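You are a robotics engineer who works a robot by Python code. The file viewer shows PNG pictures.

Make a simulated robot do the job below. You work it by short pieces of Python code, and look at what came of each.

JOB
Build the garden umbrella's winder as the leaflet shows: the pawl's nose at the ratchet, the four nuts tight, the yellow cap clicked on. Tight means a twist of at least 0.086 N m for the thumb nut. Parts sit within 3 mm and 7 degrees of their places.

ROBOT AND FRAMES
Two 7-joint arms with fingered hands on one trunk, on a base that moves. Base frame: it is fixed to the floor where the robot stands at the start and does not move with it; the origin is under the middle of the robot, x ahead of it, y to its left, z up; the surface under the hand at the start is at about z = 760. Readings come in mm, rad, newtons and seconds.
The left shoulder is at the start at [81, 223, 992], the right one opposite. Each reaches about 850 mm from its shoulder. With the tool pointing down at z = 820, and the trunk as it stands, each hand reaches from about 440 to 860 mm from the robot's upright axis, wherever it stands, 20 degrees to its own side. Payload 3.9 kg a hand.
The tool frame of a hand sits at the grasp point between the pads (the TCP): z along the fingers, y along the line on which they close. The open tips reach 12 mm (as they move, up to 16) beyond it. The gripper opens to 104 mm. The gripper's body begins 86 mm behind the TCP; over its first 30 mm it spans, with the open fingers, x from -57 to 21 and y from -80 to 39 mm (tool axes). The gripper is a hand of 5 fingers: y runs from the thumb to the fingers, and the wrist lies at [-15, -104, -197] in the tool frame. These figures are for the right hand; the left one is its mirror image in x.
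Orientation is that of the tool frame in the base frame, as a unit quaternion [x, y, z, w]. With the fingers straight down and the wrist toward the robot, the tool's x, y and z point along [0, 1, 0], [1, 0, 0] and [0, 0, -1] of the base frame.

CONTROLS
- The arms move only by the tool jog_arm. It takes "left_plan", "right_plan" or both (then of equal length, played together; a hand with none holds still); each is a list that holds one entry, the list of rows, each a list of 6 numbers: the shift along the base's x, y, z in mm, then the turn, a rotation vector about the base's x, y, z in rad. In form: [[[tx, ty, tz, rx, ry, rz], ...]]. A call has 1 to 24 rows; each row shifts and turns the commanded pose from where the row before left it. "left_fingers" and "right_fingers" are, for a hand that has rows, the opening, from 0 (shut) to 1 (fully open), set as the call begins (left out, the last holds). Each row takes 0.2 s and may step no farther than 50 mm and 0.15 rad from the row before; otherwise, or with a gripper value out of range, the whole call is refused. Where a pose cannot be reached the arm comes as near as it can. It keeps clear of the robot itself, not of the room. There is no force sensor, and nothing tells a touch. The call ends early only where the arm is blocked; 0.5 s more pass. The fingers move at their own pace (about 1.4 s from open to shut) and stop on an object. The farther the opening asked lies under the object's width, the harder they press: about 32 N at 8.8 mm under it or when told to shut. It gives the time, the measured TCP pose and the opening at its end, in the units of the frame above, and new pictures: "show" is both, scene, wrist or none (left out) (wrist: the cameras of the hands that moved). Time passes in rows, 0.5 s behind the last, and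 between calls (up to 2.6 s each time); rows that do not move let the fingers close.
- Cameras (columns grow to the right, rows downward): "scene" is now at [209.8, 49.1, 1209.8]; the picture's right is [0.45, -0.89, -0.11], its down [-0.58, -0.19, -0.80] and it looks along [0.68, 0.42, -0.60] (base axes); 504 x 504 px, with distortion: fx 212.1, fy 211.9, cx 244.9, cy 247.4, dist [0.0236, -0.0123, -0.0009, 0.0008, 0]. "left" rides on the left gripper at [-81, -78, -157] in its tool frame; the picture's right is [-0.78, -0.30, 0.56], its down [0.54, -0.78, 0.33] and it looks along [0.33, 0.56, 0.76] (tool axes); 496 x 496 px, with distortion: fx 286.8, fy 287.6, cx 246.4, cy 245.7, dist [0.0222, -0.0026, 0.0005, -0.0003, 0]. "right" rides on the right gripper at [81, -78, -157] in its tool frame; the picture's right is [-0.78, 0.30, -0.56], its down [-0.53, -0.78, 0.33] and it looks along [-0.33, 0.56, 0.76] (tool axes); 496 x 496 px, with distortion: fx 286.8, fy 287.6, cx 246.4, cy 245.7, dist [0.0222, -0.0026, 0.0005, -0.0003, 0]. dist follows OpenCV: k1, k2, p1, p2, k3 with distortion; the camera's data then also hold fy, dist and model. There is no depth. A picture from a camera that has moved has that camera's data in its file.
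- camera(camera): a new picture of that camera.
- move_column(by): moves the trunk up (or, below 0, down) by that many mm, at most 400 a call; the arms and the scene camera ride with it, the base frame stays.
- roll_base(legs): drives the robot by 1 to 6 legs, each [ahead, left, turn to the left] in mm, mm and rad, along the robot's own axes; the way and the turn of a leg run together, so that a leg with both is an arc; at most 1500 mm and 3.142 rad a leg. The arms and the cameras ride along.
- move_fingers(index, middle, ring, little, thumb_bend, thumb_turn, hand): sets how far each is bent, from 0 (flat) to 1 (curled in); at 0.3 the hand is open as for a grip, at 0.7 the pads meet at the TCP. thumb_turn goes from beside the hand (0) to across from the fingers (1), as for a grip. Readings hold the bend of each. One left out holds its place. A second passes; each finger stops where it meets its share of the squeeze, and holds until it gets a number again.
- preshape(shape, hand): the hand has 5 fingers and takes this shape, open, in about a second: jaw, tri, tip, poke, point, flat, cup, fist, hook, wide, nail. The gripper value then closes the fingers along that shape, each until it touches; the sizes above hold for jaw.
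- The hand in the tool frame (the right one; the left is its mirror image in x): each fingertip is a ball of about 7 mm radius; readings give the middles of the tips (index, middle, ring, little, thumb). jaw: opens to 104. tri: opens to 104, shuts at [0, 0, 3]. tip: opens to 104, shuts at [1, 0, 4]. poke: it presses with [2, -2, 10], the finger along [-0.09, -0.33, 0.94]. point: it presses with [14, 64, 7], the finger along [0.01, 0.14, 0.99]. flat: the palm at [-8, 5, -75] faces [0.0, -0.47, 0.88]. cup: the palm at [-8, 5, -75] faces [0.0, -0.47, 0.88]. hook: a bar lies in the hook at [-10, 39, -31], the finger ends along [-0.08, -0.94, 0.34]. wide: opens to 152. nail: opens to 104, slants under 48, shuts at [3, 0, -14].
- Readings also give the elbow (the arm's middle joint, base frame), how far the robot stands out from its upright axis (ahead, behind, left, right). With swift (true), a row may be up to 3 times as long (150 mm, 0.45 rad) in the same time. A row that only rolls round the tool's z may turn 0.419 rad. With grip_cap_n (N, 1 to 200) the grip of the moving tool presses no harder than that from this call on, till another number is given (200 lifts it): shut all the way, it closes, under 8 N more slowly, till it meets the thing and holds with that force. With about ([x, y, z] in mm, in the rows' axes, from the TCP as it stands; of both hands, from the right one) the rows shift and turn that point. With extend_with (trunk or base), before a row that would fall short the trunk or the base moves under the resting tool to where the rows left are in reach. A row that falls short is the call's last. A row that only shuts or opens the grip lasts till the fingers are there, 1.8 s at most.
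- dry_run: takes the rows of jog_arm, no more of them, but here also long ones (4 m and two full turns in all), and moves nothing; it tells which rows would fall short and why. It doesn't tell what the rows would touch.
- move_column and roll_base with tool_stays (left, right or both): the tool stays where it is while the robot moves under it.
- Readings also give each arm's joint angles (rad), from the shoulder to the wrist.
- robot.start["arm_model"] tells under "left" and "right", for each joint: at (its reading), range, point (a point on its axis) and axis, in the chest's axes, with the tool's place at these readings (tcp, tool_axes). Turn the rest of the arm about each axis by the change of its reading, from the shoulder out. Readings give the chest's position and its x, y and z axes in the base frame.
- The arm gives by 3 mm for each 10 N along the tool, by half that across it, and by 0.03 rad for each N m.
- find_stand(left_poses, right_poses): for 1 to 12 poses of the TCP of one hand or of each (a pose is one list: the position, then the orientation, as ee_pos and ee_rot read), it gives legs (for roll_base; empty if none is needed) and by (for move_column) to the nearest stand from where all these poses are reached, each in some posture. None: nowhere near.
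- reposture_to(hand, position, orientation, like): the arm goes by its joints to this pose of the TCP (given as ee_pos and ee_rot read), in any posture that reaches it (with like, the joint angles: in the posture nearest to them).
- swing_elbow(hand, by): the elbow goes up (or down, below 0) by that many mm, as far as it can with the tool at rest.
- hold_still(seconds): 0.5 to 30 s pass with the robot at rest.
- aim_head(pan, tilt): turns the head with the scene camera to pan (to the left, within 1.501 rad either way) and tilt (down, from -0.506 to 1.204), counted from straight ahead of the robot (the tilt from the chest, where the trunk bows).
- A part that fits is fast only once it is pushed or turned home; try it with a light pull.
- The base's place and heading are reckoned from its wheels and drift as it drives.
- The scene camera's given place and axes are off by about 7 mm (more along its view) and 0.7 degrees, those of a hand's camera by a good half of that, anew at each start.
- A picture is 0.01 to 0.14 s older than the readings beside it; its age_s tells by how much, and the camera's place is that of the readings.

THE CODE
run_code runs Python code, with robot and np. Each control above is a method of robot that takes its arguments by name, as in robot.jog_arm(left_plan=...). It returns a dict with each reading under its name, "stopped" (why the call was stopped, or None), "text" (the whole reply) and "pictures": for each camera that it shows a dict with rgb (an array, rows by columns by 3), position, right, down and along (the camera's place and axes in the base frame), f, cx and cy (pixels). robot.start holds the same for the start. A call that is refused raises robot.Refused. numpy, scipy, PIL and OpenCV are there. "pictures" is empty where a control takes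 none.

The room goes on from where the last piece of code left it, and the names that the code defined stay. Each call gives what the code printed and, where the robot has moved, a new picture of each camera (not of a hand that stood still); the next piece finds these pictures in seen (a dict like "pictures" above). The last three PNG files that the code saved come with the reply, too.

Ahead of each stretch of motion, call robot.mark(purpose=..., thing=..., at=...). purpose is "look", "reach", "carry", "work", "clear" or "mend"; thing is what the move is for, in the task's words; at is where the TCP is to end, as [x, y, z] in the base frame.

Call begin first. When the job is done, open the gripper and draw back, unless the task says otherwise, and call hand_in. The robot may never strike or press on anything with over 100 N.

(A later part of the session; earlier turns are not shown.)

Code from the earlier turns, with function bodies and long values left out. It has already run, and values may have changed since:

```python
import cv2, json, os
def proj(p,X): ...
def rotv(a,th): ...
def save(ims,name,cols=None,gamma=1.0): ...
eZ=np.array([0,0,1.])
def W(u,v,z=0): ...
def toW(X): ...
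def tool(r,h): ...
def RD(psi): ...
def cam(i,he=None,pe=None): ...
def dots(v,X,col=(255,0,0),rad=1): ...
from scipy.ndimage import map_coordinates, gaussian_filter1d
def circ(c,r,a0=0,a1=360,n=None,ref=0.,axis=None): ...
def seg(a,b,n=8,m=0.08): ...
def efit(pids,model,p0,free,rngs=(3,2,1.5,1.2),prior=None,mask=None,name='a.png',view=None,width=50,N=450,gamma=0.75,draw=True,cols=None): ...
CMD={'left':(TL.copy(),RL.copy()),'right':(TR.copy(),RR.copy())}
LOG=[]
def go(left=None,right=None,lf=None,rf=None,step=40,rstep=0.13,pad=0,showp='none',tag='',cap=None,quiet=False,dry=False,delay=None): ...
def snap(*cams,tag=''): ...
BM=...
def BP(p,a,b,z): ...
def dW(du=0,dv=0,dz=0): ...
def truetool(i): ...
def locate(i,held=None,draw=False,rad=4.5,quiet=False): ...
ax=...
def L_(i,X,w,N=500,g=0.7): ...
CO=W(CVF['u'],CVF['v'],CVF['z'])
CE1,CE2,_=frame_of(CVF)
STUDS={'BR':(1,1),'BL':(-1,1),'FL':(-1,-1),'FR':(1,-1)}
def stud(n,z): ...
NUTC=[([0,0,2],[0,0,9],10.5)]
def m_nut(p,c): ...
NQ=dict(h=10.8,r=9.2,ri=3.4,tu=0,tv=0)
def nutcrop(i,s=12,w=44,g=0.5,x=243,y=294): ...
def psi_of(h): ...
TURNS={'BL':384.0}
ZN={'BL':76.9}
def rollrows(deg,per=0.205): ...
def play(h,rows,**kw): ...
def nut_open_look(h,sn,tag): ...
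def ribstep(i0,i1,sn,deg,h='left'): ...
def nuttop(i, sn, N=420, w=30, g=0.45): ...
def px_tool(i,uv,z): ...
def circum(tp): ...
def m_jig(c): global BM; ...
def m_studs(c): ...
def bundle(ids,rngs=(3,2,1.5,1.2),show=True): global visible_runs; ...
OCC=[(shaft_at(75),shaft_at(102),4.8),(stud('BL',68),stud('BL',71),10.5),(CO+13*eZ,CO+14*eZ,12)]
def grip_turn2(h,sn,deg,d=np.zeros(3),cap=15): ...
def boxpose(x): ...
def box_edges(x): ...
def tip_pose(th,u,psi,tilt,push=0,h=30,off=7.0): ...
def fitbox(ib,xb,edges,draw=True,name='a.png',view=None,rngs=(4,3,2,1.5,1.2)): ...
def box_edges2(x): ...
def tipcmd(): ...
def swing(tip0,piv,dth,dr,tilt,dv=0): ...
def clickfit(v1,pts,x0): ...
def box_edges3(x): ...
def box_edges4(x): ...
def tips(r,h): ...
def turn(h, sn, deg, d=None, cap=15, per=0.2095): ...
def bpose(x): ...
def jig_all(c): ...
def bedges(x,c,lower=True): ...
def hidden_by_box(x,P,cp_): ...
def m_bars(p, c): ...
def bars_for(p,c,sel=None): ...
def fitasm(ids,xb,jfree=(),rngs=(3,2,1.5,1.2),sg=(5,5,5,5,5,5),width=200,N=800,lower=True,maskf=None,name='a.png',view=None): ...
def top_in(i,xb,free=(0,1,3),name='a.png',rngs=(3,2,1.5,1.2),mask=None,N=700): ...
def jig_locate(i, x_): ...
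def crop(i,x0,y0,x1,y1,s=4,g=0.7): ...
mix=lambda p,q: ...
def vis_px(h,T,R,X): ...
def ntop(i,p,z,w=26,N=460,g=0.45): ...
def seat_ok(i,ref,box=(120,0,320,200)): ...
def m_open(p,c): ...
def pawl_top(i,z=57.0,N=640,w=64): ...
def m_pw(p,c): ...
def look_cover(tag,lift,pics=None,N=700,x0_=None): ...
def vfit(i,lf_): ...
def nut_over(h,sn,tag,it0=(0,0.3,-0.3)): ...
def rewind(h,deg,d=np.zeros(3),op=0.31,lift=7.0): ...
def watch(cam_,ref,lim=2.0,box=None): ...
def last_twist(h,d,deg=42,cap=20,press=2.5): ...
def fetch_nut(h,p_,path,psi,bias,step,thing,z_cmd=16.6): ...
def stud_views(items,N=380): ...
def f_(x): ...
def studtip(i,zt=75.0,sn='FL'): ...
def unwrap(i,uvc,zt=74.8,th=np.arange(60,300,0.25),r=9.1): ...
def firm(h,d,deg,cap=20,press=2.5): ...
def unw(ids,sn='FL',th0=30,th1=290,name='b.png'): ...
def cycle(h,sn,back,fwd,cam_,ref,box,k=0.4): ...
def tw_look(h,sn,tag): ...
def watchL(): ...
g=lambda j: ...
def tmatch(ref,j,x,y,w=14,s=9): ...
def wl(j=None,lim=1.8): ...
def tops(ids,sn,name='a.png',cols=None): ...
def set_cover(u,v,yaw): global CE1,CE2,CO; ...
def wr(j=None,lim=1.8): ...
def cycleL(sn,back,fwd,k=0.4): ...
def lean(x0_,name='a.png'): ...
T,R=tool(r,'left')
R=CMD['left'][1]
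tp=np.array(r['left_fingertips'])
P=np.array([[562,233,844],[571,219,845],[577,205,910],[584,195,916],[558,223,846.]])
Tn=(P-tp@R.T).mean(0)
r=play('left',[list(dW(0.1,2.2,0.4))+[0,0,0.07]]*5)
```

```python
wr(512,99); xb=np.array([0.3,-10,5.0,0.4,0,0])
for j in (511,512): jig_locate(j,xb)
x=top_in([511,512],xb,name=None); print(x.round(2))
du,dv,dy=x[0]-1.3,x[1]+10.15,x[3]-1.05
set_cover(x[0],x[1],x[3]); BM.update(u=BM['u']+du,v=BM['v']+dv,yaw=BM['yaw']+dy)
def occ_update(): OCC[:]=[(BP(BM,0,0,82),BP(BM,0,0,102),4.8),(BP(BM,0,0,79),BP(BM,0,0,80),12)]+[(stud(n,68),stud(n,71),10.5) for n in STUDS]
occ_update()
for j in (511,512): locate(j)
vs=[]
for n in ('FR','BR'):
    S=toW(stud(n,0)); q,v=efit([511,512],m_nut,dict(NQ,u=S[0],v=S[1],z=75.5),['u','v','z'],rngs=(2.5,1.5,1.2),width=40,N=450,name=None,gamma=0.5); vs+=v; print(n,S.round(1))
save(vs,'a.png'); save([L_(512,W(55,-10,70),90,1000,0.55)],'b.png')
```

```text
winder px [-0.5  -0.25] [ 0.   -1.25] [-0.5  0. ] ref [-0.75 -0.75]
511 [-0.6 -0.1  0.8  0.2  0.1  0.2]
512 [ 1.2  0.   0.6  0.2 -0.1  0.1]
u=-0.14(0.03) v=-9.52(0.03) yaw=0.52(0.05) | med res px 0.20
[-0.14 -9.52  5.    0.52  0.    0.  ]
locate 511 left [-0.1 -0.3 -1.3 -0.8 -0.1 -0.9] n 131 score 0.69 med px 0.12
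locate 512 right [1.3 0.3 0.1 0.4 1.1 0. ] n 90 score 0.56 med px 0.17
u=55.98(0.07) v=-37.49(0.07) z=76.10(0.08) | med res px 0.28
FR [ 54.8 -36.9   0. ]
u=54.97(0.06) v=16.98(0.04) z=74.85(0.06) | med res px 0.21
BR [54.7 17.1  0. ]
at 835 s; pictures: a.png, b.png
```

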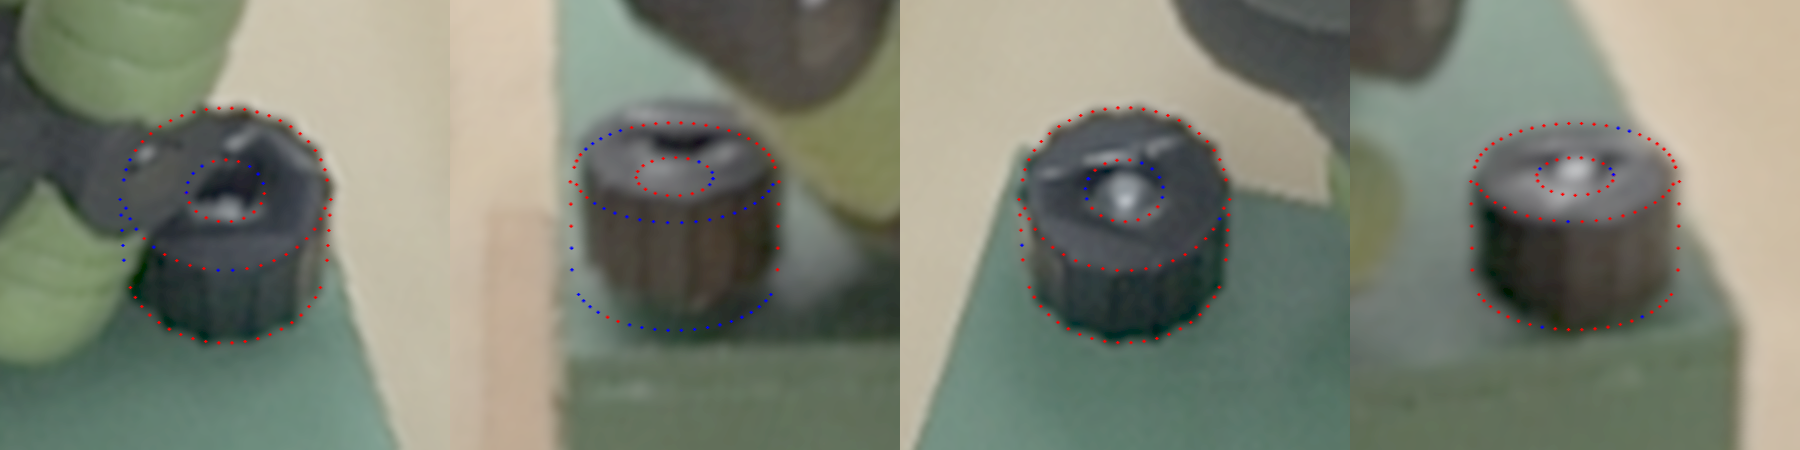

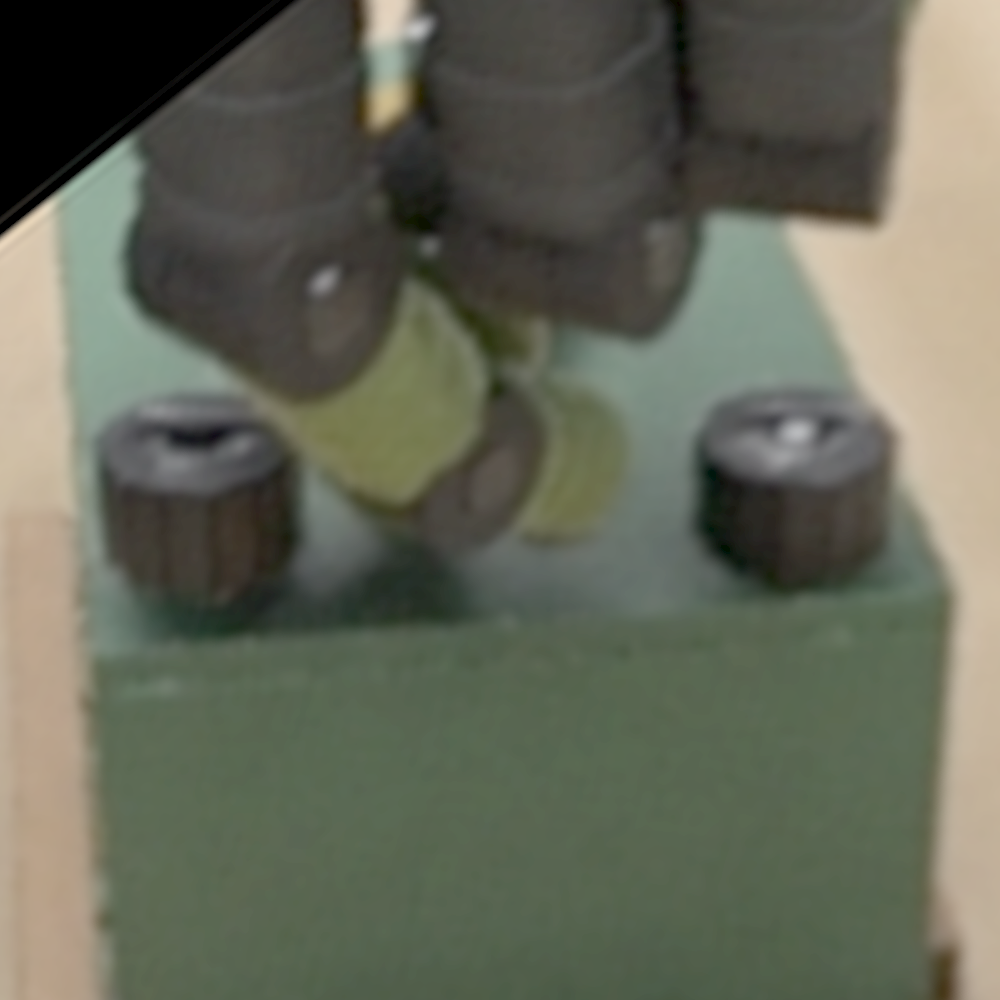

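```python
ims=[cv2.resize(nutcrop(j,g=0.4),(480,480)) for j in (495,499,503,492,497,501)]
ims2=[L_(j,W(56,-37,72),44,480,0.5)['rgb'] for j in (494,498,502,493,496,500)]
save(ims,'a.png',3); save(ims2,'b.png',3)
for k in (3,4,5,6,7,8):
    h,cm,rr=LOG[-k-2]; print(h,rr['t'],[rr['left_fingertips'][j] for j in (0,1,4)],rr['left_joint angles'], 'out of reach' in rr['text'])
```

```text
left 819.1 [[-9.2, 22.8, 3.8], [8.6, 22.6, 4.5], [-0.2, -24.0, 2.9]] [2.11, -0.283, -1.855, 0.932, 1.676, -2.009, 2.567] False
left 813.2 [[-9.4, 9.9, 4.9], [8.9, 9.8, 3.9], [0.9, -15.8, 3.8]] [1.885, -0.178, -1.447, 0.499, 2.107, -1.953, -1.922] False
left 806.1 [[-8.8, 22.6, 4.0], [8.9, 23.7, 4.3], [-0.4, -23.8, 3.1]] [2.091, -0.281, -1.838, 0.92, 1.651, -2.018, 2.564] False
left 800.9 [[-9.2, 11.3, 4.2], [8.9, 8.4, 4.9], [0.2, -15.4, 3.6]] [1.885, -0.18, -1.44, 0.489, 2.1, -1.955, -1.925] False
left 794.4 [[-8.6, 22.9, 3.5], [9.2, 23.2, 4.0], [-0.1, -23.8, 3.6]] [2.087, -0.284, -1.843, 0.916, 1.651, -2.014, 2.562] False
left 789.2 [[-9.3, 9.9, 4.0], [8.7, 12.5, 3.1], [-1.1, -13.8, 2.6]] [1.885, -0.18, -1.431, 0.487, 2.091, -1.96, -1.93] False
at 835 s; pictures: a.png, b.png
```

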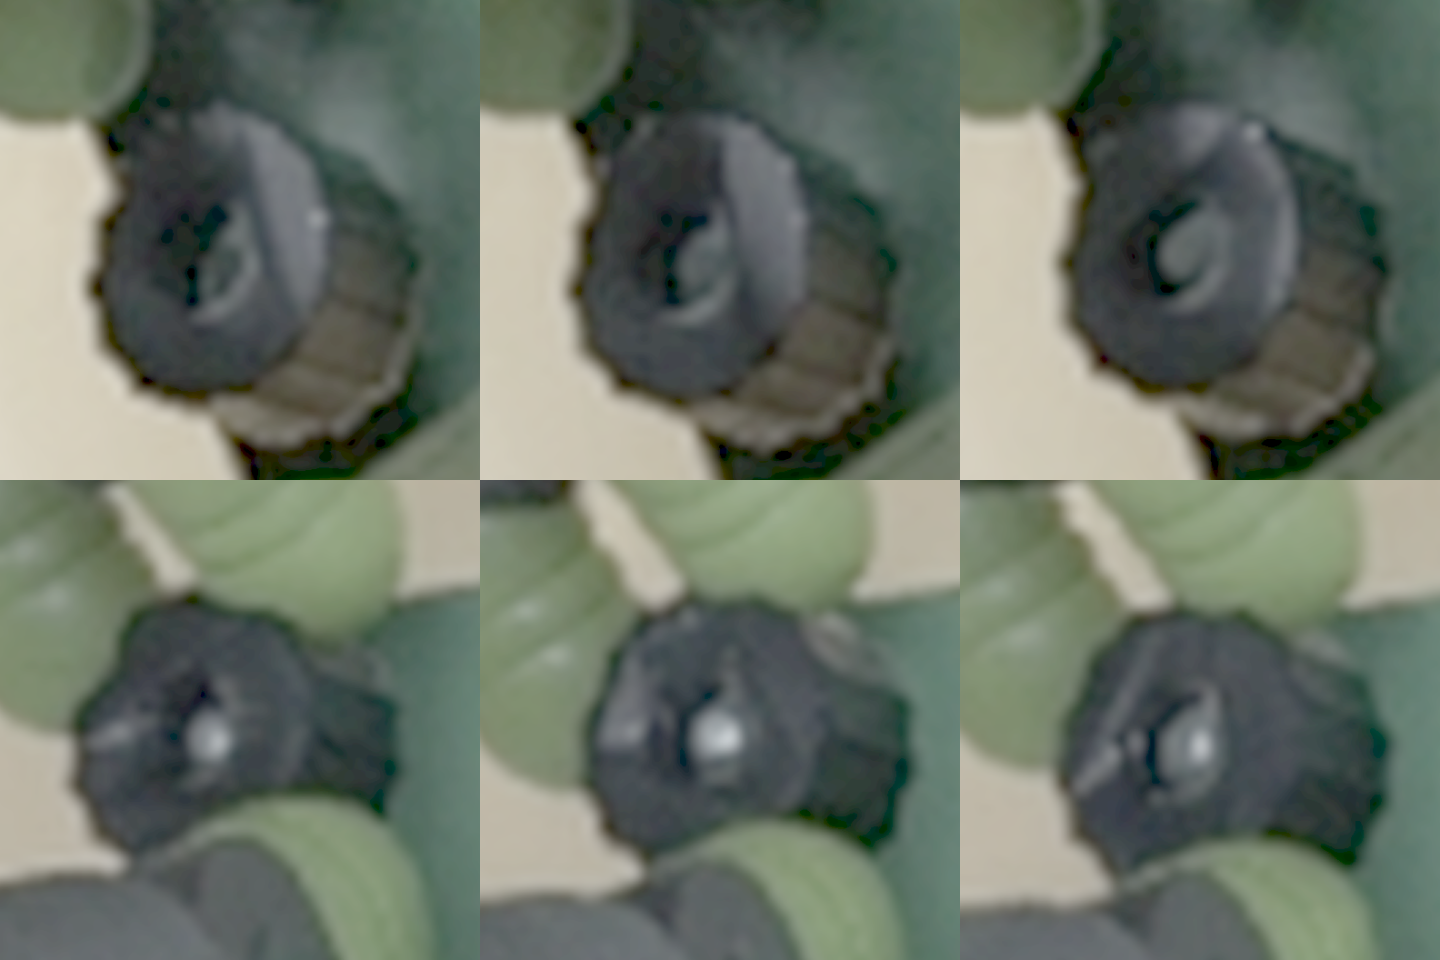

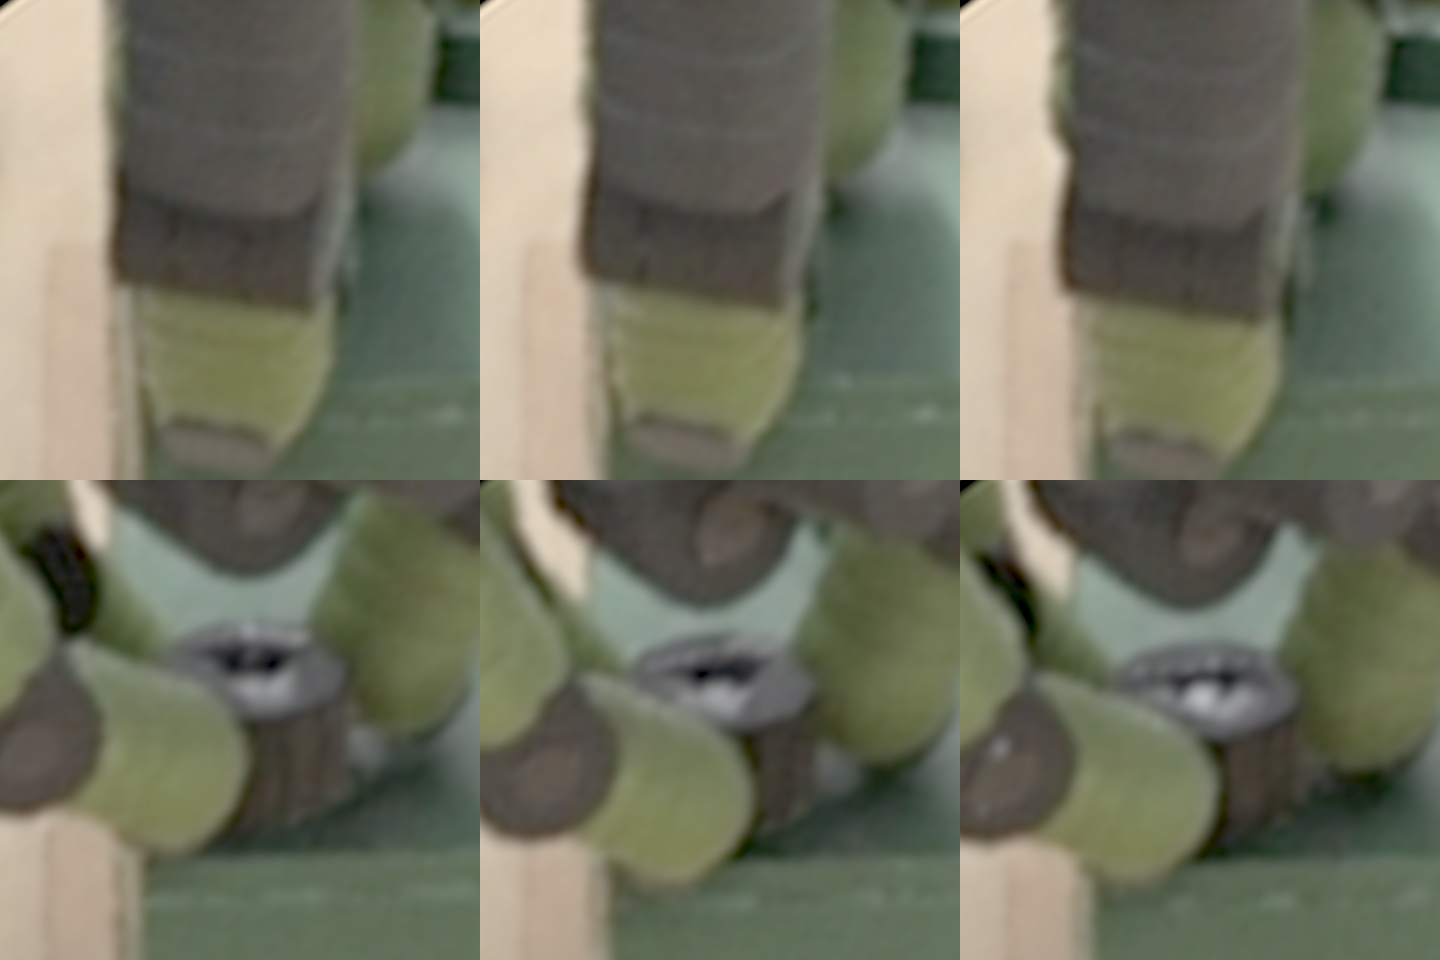

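```python
def zprof(j,S,refS=None,x0=-2.5,x1=2.5):
    # brightness along the vertical through the nut's axis, as a function of height
    c=cam(j); d=c['position']-W(S[0],S[1],75); d[2]=0; d/=np.linalg.norm(d); side=np.cross(eZ,d)
    zz=np.arange(70,84,0.05); P=W(S[0],S[1],0)-9.0*d+zz[:,None,None]*eZ+np.linspace(x0,x1,9)[None,:,None]*side
    uv=proj(c,P.reshape(-1,3)); im=c['rgb'].astype(float); g=map_coordinates(im[...,1]-im[...,0],[uv[:,1],uv[:,0]],order=3).reshape(len(zz),-1).mean(1); return zz,g
import matplotlib; matplotlib.use('Agg'); import matplotlib.pyplot as plt
fig,ax=plt.subplots(1,2,figsize=(14,6))
old=dict(FR=(56.5,-37.0),BR=(55.8,17.1)); sav=(CO.copy(),CE1.copy(),CE2.copy(),dict(BM))
set_cover(1.3,-10.15,1.05); BM.update(u=2.2,v=-10.6,yaw=0.65); occ_update()
for j in (486,493,496,500):
    locate(j)
    for k,n in enumerate(('FR','BR')):
        zz,g=zprof(j,old[n]); ax[k].plot(zz,g,label=str(j))
CO,CE1,CE2=sav[:3]; BM.update(sav[3]); occ_update()
for k,n in enumerate(('FR','BR')):
    zz,g=zprof(512,toW(stud(n,0))); ax[k].plot(zz,g,'k',label='512'); ax[k].set_title(n); ax[k].grid(); ax[k].legend()
plt.savefig('a.png',dpi=90)
```

```text
Traceback (most recent call last):
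  File "code382", line 6, in <module>
    import matplotlib; matplotlib.use('Agg'); import matplotlib.pyplot as plt
    ^^^^^^^^^^^^^^^^^
ModuleNotFoundError: No module named 'matplotlib'
at 835 s; pictures: none, as the robot has not moved
```

```python
def zedge(j,S):
    zz,g=zprof(j,S); dg=gaussian_filter1d(g,4,order=1); k=dg.argmax(); return round(float(zz[k]),2),round(float(dg[k]*20),1)
old=dict(FR=(56.5,-37.0),BR=(55.8,17.1)); sav=(CO.copy(),CE1.copy(),CE2.copy(),dict(BM))
set_cover(1.3,-10.15,1.05); BM.update(u=2.2,v=-10.6,yaw=0.65); occ_update(); ims=[]
for j in (486,493,496,500):
    locate(j); print(j,[zedge(j,old[n]) for n in ('FR','BR')])
    if j>486:
        v=L_(j,W(56.5,-37,72),36,450,0.55); dots(v,circ(W(56.5,-37,76.0),9.0,n=36)); dots(v,seg(CO+65.9*CE1-38.9*CE2,CO+65.9*CE1,30,0),(255,255,0)); ims.append(v)
CO,CE1,CE2=sav[:3]; BM.update(sav[3]); occ_update()
print(512,[zedge(512,toW(stud(n,0))) for n in ('FR','BR')])
v=L_(512,stud('FR',72),36,450,0.55); dots(v,circ(stud('FR',76.0),9.0,n=36)); dots(v,seg(CO+65.9*CE1-38.9*CE2,CO+65.9*CE1,30,0),(255,255,0)); save(ims+[v],'a.png')
```

```text
locate 486 right [ 0.7  1.6 -1.3 -0.7  2.8  1.9] n 154 score 0.70 med px 0.20
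486 [(70.9, 6.6), (75.2, 8.7)]
locate 493 right [-0.9  1.8 -1.3 -0.3 -1.9 -1.5] n 77 score 0.56 med px 0.18
493 [(77.35, 7.5), (74.85, 7.3)]
locate 496 right [ 0.1  1.   0.1  0.1 -0.2 -0. ] n 74 score 0.60 med px 0.14
496 [(76.95, 6.2), (74.85, 6.9)]
locate 500 right [-0.2  1.   0.1 -0.  -0.2  0.3] n 72 score 0.58 med px 0.13
500 [(76.2, 6.0), (75.15, 6.6)]
512 [(77.9, 8.6), (74.45, 6.1)]
at 835 s; pictures: a.png
```

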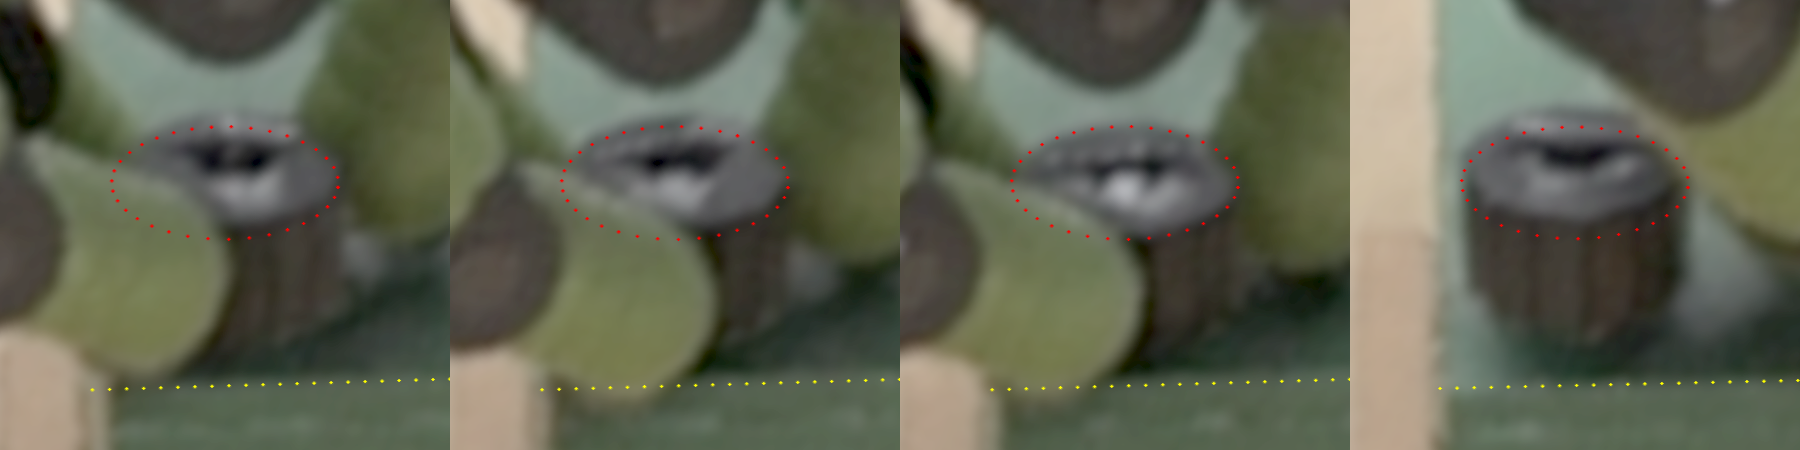

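```python
WREF=512; S=toW(stud('FR',0)); ZN['FR']=78.1; TURNS['FR']=0
robot.mark(purpose='mend',thing='the fourth thumb nut',at=[float(x) for x in W(S[0]+1.8,S[1]+1.2,79.8)])
T0=CMD['left'][0]; r=go(left=[(T0+dW(0,0.5,5),None),(T0+dW(0,0,16),None)],step=[3,6]); wr()
r=go(left=[(W(S[0]+1.8,S[1]+8,95),RD(-70)),(W(S[0]+1.8,S[1]+1.2,93),RD(10)),(W(S[0]+1.8,S[1]+1.2,90),RD(85)),(W(S[0]+1.8,S[1]+1.2,79.8),None)],step=[8,8,8,3.5],rstep=0.149,lf=0.31); wr()
i,d,v=nut_open_look('left','FR','FR again'); print(toW(CMD['left'][0]).round(1),toW(truetool(i)[0]).round(1)); save([v['rgb'],cv2.resize(nutcrop(i,g=0.4),(500,500))],'a.png')
```

```text
left t 837.0 W [ 56.8 -16.7  95. ] psi -137.6 tilt 0.7 w 0.1 q [2.07, -0.091, -1.948, 0.613, 2.663, -1.655, -1.733] stopped None
   err(meas-cmd) uvz [-0.   0.1 -0.4] rot mrad [  2. -11. -12.] tips [[-7.1, -0.1, 2.1], [9.5, -4.1, 0.4], [0.6, 5.8, -0.7]]
pic 513 right watch
  winder px [ 0.25 -0.25] [ 0.   -0.25] [ 0.   -0.25] ref [0.   0.25]
left t 846.6 W [ 56.6 -35.1  79.2] psi 84.5 tilt 0.5 w 30.9 q [2.11, -0.291, -1.859, 0.902, 1.676, -2.012, 2.541] stopped None
   err(meas-cmd) uvz [ 0.   0.5 -0.6] rot mrad [-2.  8. -9.] tips [[-8.4, 22.9, 3.9], [8.5, 22.6, 3.7], [-0.4, -23.9, 3.2]]
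pic 514 right watch
  winder px [-0.25 -0.25] [-0.5   0.25] [ 0.25 -0.25] ref [0.25 0.  ]
pic 515 left FR again
u=54.61(0.09) v=-37.17(0.08) | med res px 0.21
nut in tool [4.  1.5 1.9] correction [-1.7 -3.9 -0.9]
[ 56.6 -35.7  79.8] [ 56.5 -33.3  79.9]
at 847 s; pictures: scene, left, a.png
```

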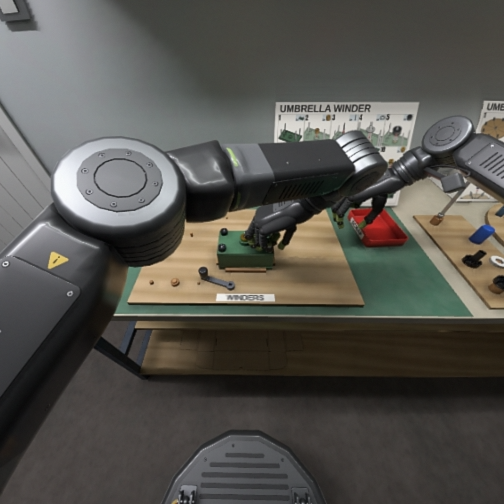

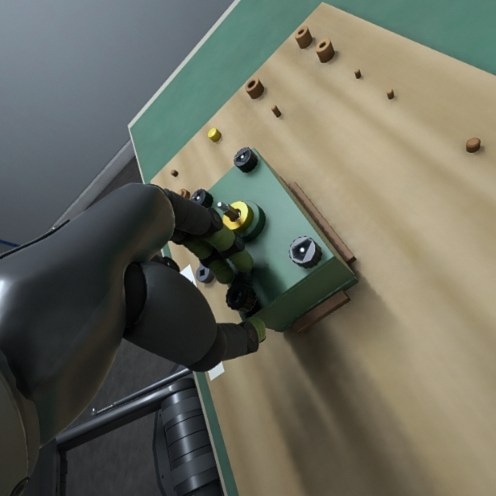

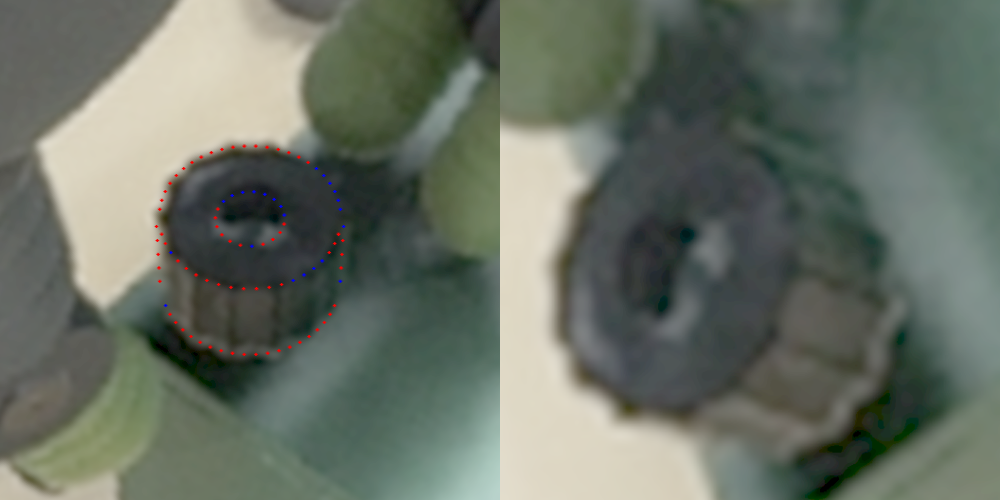

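```python
r=play('left',[list(d*0.5)+[0,0,0]]*2)
i,d,v=nut_open_look('left','FR','FR centred'); print(toW(CMD['left'][0]).round(1),toW(truetool(i)[0]).round(1)); save([v['rgb']],'a.png')
```

```text
left t 847.4 psi 85.0 err [-0.4  0.8 -0.6] rot [ -4.  10. -11.] tips [[-8.4, 22.9, 3.9], [8.5, 22.6, 3.7], [-0.4, -23.9, 3.2]] None
pic 516 left FR centred
u=54.54(0.09) v=-37.35(0.08) | med res px 0.20
nut in tool [0.  1.1 0.3] correction [-0.9  0.1  0.6]
[ 54.9 -39.6  78.9] [ 55.6 -37.4  78.4]
at 847 s; pictures: scene, left, a.png
```

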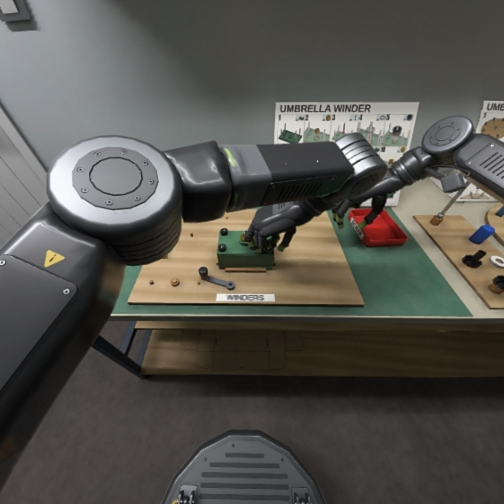

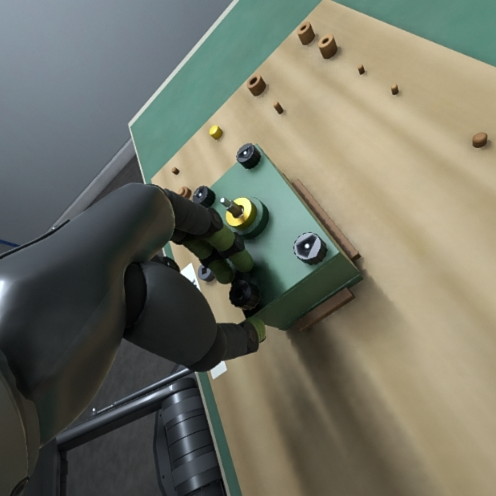

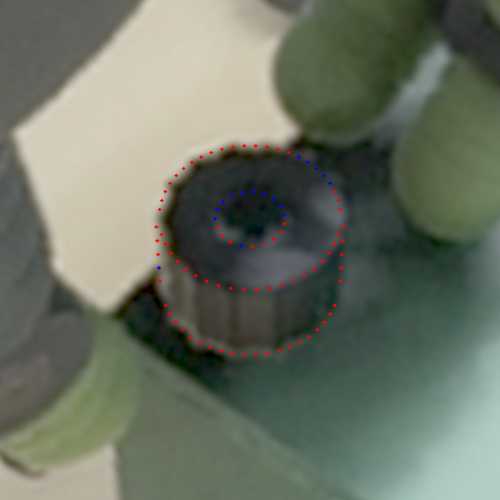

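```python
T,R=CMD['left']; CMD['left']=(T+dW(2.0,3.3,0.3),R)
def grip_ok(r,h='left'):
    tp=r[h+'_fingertips']; c=circum(tp); ok=abs(c[0])<3 and abs(c[1])<3 and c[2]>12 and abs(tp[4][0])<3.5; print('  circum',c,'ok' if ok else 'BAD'); return ok
def stroke(sn,deg,d,drift=(0,0.8,0.6),first=75,cap=8,fix=None):
    dr=dW(*drift); rows=[list(d)+[0,0,0]]+[[0.]*6]+rollrows(-4,0.04); rr=rollrows(-(first-4),0.21); rows+=[list(dr*first/deg/len(rr))+x[3:] for x in rr]
    R0=CMD['left'][1]
    if fix is not None: rows[0][3:]=fix
    r=play('left',rows,left_fingers=0.0,grip_cap_n=cap)
    if fix is not None: CMD['left']=(CMD['left'][0],rotv(eZ,np.radians(-first))@R0)
    TURNS[sn]+=first-3; ZN[sn]-=first/360; assert grip_ok(r); wr()
    if deg>first:
        rr=rollrows(-(deg-first),0.21); r=play('left',[list(dr*(1-first/deg)/len(rr))+x[3:] for x in rr]); TURNS[sn]+=deg-first; ZN[sn]-=(deg-first)/360; assert grip_ok(r)
    b=wr(); a,=snap('left',tag=sn+' after'); locate(a,('left',NUTC),quiet=True); locate(b,quiet=True)
    print('turns',TURNS[sn],'true',toW(truetool(a)[0]).round(1),'cmd',toW(CMD['left'][0]).round(1),'tops',[zedge(b,toW(stud(n,0))) for n in ('FR','BR')],'expected %.2f'%ZN[sn])
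    save([cv2.resize(nutcrop(a),(500,500)),L_(b,stud('FR',72),44,500,0.55)['rgb']],'b.png'); return a
a=stroke('FR',232,dW(-0.5,0.1,0.3),drift=(0,0.8,0.0),fix=[0,-0.008,0])
```

```text
left t 849.9 psi 10.0 err [-2.8 -2.9 -1.2] rot [  3.   3. -16.] tips [[-9.2, 11.4, 4.6], [8.5, 11.9, 3.5], [-0.3, -15.1, 2.9]] None
  circum [-0.   0.2 14.5] ok
pic 517 right watch
  winder px [ 0.   -0.25] [-0.5  -0.25] [ 0.25 -0.25] ref [0.   0.25]
left t 853.3 psi -147.0 err [-0.4 -4.1 -0.6] rot [  5.  -2. -10.] tips [[-8.5, 10.4, 4.4], [8.0, 10.9, 2.5], [-1.7, -14.6, 3.2]] None
  circum [ 0.1 -0.2 13.7] ok
pic 518 right watch
  winder px [ 0.   -0.25] [-0.25  0.25] [ 0. -1.] ref [0. 0.]
pic 519 left FR after
turns 229 true [ 55.  -37.9  77.1] cmd [ 56.4 -35.4  79.5] tops [(77.3, 6.5), (75.3, 6.5)] expected 77.46
at 853 s; pictures: scene, left, b.png
```

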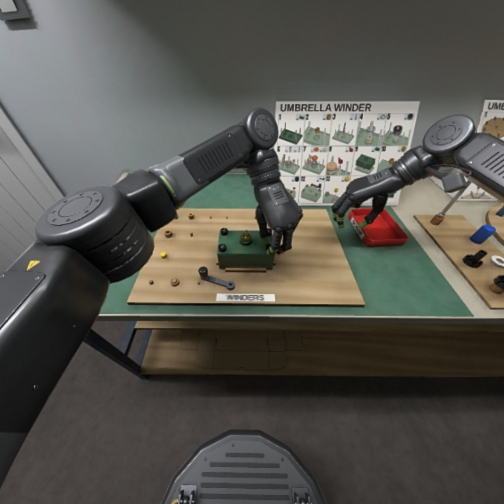

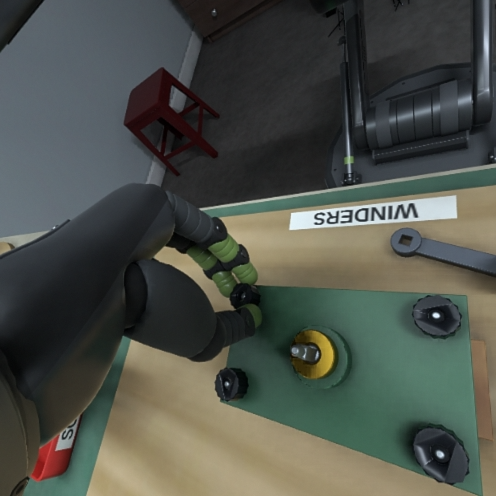

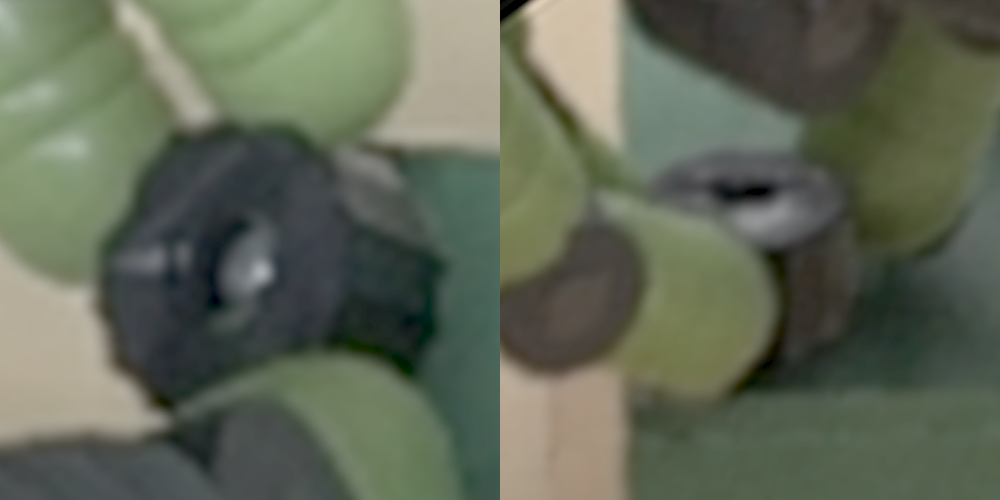

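```python
def again(sn,back,fwd,undo,drift,zmin=77.2,first=75):
    r=rewind('left',back,d=-dW(*undo)); wr()
    i,d,v=nut_open_look('left',sn,sn+' open'); T=toW(truetool(i)[0]); print(toW(CMD['left'][0]).round(1),T.round(1)); assert np.linalg.norm(d[:2])<3
    d=d*0.5; d[2]=0.5*(max(ZN[sn]+1.1,zmin)-T[2]); save([v],'a.png')
    return stroke(sn,fwd,d,drift=drift,first=first)
a=again('FR',232,232,(0,0.8,0.4),(0,1.0,0.8))
```

```text
left t 858.4 psi 85.0 err [-1.7 -5.1 -1.4] rot [-4.  2. -7.] tips [[-9.3, 23.5, 4.5], [8.7, 22.9, 3.8], [-1.0, -24.8, 2.9]] None
pic 520 right watch
  winder px [-0.25 -0.25] [-0.5  0.5] [0.25 0.  ] ref [0.25 0.  ]
pic 521 left FR open
u=54.59(0.09) v=-37.32(0.09) | med res px 0.22
nut in tool [-2.  -0.3  0.5] correction [0.6 2.  0.4]
[ 56.4 -36.2  79.1] [ 54.1 -39.3  78. ]
left t 860.8 psi 10.0 err [-3.1 -3.4 -0.7] rot [ -4.   8. -11.] tips [[-8.3, 13.2, 3.8], [9.3, 12.4, 4.5], [0.4, -14.3, 2.8]] None
  circum [-0.   1.1 14.6] ok
pic 522 right watch
  winder px [ 0.   -0.25] [-0.25  0.25] [0.5 0. ] ref [0.   0.25]
left t 864.1 psi -147.0 err [-0.6 -3.8 -1.2] rot [ -1.  -2. -10.] tips [[-7.9, 11.2, 4.5], [9.0, 10.7, 3.5], [1.0, -14.1, 2.7]] None
  circum [ 0.2  0.3 13.6] ok
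pic 523 right watch
  winder px [ 0.   -0.25] [-0.5   0.25] [ 0.  -0.5] ref [ 0.25 -0.25]
pic 524 left FR after
turns 458 true [ 54.9 -37.2  77.6] cmd [ 56.8 -34.2  80.1] tops [(76.45, 6.7), (75.2, 6.3)] expected 76.81
at 864 s; pictures: scene, a.png, b.png
```

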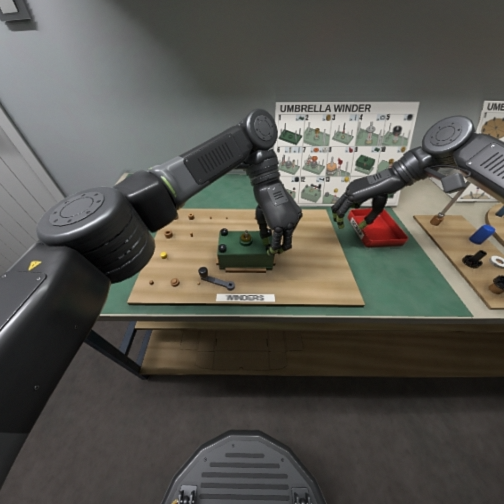

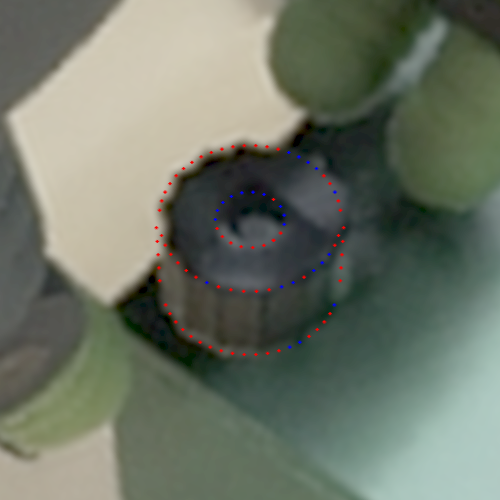

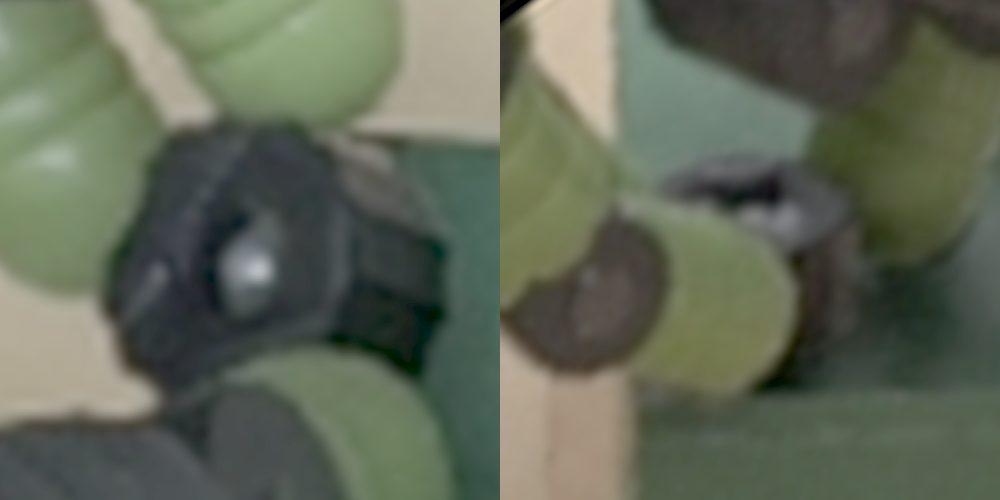

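```python
ZN['FR']=76.6
a=again('FR',232,232,(0,0.4,1.2),(0,0.6,0.9))
```

```text
left t 869.4 psi 85.0 err [-1.9 -5.  -1.2] rot [-2. -2. -3.] tips [[-8.5, 23.5, 4.3], [9.3, 23.1, 4.8], [0.7, -23.9, 2.9]] None
pic 525 right watch
  winder px [0. 0.] [-0.5   0.75] [0.25 0.  ] ref [0.25 0.  ]
pic 526 left FR open
u=54.35(0.09) v=-37.35(0.07) | med res px 0.18
nut in tool [-0.6  0.2  0.7] correction [0.  0.6 0.2]
[ 56.8 -34.6  78.9] [ 54.5 -38.   77.3]
left t 872.8 psi 10.0 err [-2.4 -3.1 -2.6] rot [-0. 10. -8.] tips [[-8.0, 9.8, 4.6], [8.7, 8.9, 4.0], [0.3, -12.3, 1.9]] None
  circum [-0.1  0.6 12.1] ok
pic 527 right watch
  winder px [0.25 0.  ] [0.25 0.75] [0.75 0.25] ref [0. 0.]
left t 876.0 psi -147.0 err [-1.5 -4.6 -3.1] rot [ 1.  2. -5.] tips [[-9.4, 6.0, 4.4], [9.1, 6.6, 3.8], [-0.7, -11.2, 3.3]] None
  circum [ 0.   0.5 10.9] BAD
Traceback (most recent call last):
  File "code388", line 2, in <module>
    a=again('FR',232,232,(0,0.4,1.2),(0,0.6,0.9))
  File "code387", line 5, in again
    return stroke(sn,fwd,d,drift=drift,first=first)
  File "code386", line 12, in stroke
    rr=rollrows(-(deg-first),0.21); r=play('left',[list(dr*(1-first/deg)/len(rr))+x[3:] for x in rr]); TURNS[sn]+=deg-first; ZN[sn]-=(deg-first)/360; assert grip_ok(r)
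                                                                                                                                                             ~~~~~~~^^^
AssertionError
at 876 s; pictures: scene, left, a.png
```

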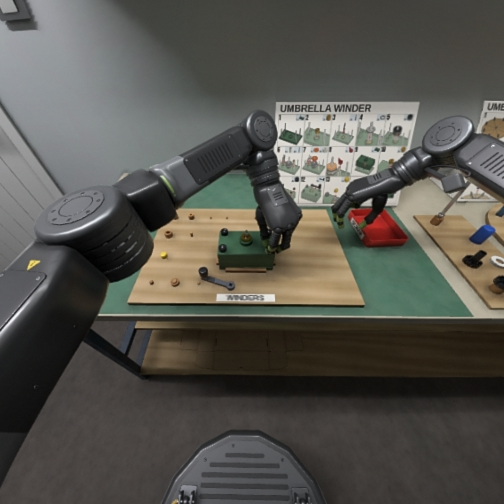

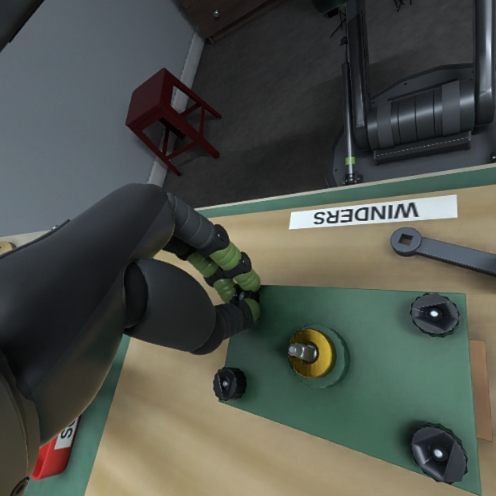

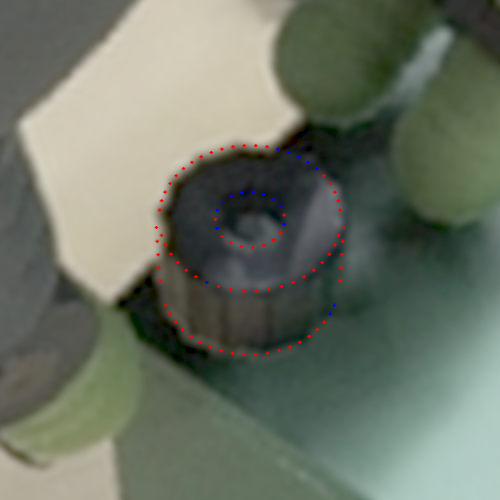

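```python
b=wr(); a,=snap('left',tag='FR after'); locate(a,('left',NUTC)); locate(b)
print('turns',TURNS['FR'],'true',toW(truetool(a)[0]).round(1),'cmd',toW(CMD['left'][0]).round(1),'tops',[zedge(b,toW(stud(n,0))) for n in ('FR','BR')],'expected %.2f'%ZN['FR'])
save([cv2.resize(nutcrop(a),(600,600)),L_(b,stud('FR',72),50,600,0.55)['rgb'],L_(527,stud('FR',72),50,600,0.55)['rgb']],'b.png')
```

```text
pic 528 right watch
  winder px [-0.25  0.  ] [-0.75  0.5 ] [-0.25 -0.5 ] ref [ 0.25 -0.25]
pic 529 left FR after
locate 529 left [ 0.6  1.  -1.   0.7 -0.9 -9.3] n 122 score 0.54 med px 0.15
locate 528 right [ 1.  -0.8  0.1  1.2  0.1 -3.7] n 81 score 0.52 med px 0.20
turns 687 true [ 54.4 -37.6  76. ] cmd [ 56.8 -33.7  80.1] tops [(77.5, 4.7), (75.45, 6.5)] expected 75.96
at 876 s; pictures: b.png
```

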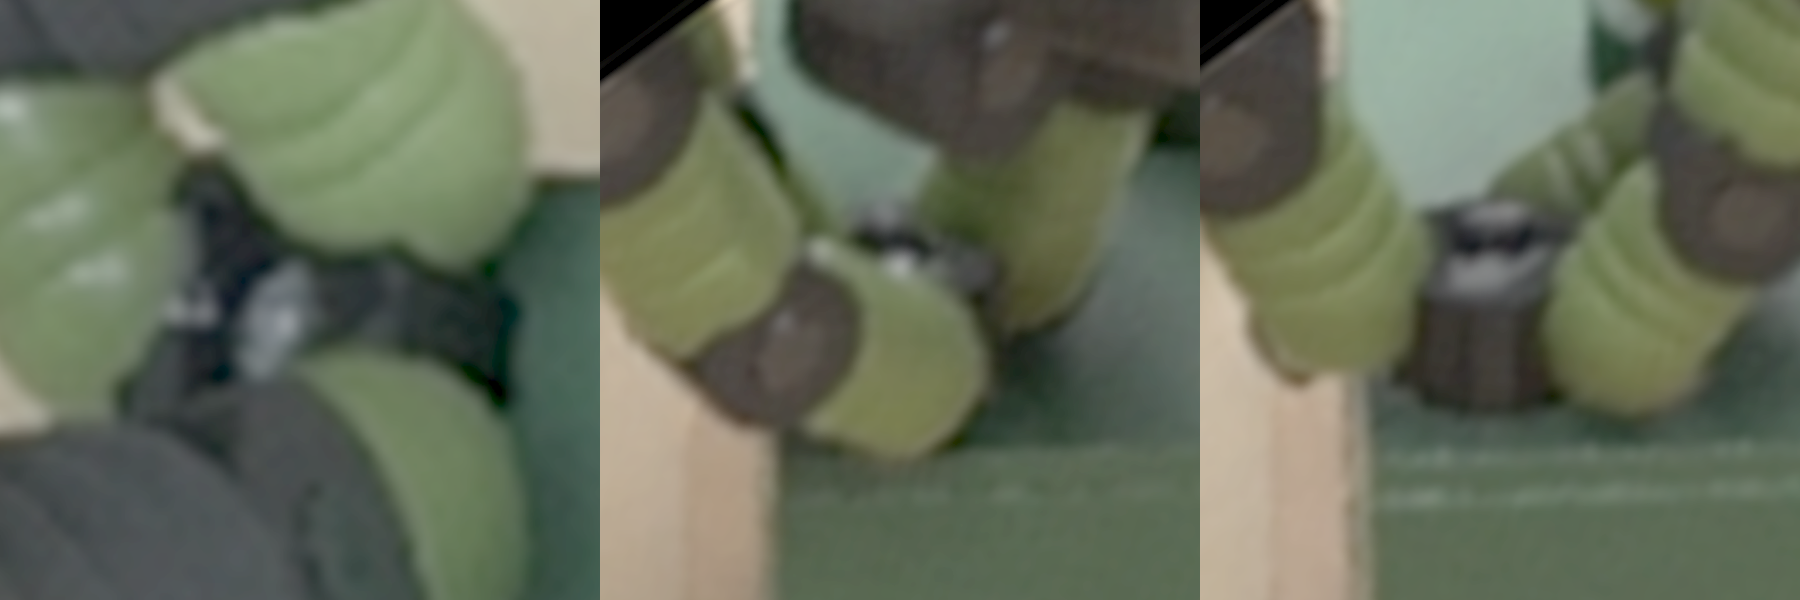

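```python
r=play('left',[[0]*6,[0]*6,[0,0,1.0,0,0,0]],left_fingers=0.31); b=wr(); locate(b)
i,d,v=nut_open_look('left','FR','FR open'); print(toW(truetool(i)[0]).round(1),'tops',[zedge(b,toW(stud(n,0))) for n in ('FR','BR')])
vs=[]
for n in ('FR','BR'):
    S=toW(stud(n,0)); q,v=efit([i,b],m_nut,dict(NQ,u=S[0],v=S[1],z=75.5),['u','v','z'],rngs=(2.5,1.5,1.2),width=40,N=450,name=None,gamma=0.5); vs+=v; print(n,S.round(1))
save(vs,'a.png')
```

```text
left t 877.9 psi -147.0 err [-1.5 -4.2 -2.4] rot [ 8. -1. -4.] tips [[-9.6, 23.6, 3.9], [8.0, 24.0, 3.8], [0.0, -23.5, 3.2]] None
pic 530 right watch
  winder px [ 0.25 -0.25] [-0.25  0.5 ] [ 0.25 -0.25] ref [0.   0.25]
locate 530 right [ 0.9  0.8 -0.9  0.1  0.8 -5.4] n 90 score 0.54 med px 0.17
pic 531 left FR open
u=54.72(0.07) v=-37.19(0.07) | med res px 0.14
nut in tool [0.4 0.2 1.1] correction [ 0.4  0.2 -0.2]
[ 54.3 -37.3  77.1] tops [(73.8, 0.5), (74.75, 7.0)]
u=54.55(0.06) v=-37.00(0.06) z=76.18(0.06) | med res px 0.19
FR [ 54.8 -36.9   0. ]
u=54.76(0.06) v=17.03(0.04) z=74.98(0.06) | med res px 0.24
BR [54.7 17.1  0. ]
at 878 s; pictures: scene, left, a.png
```

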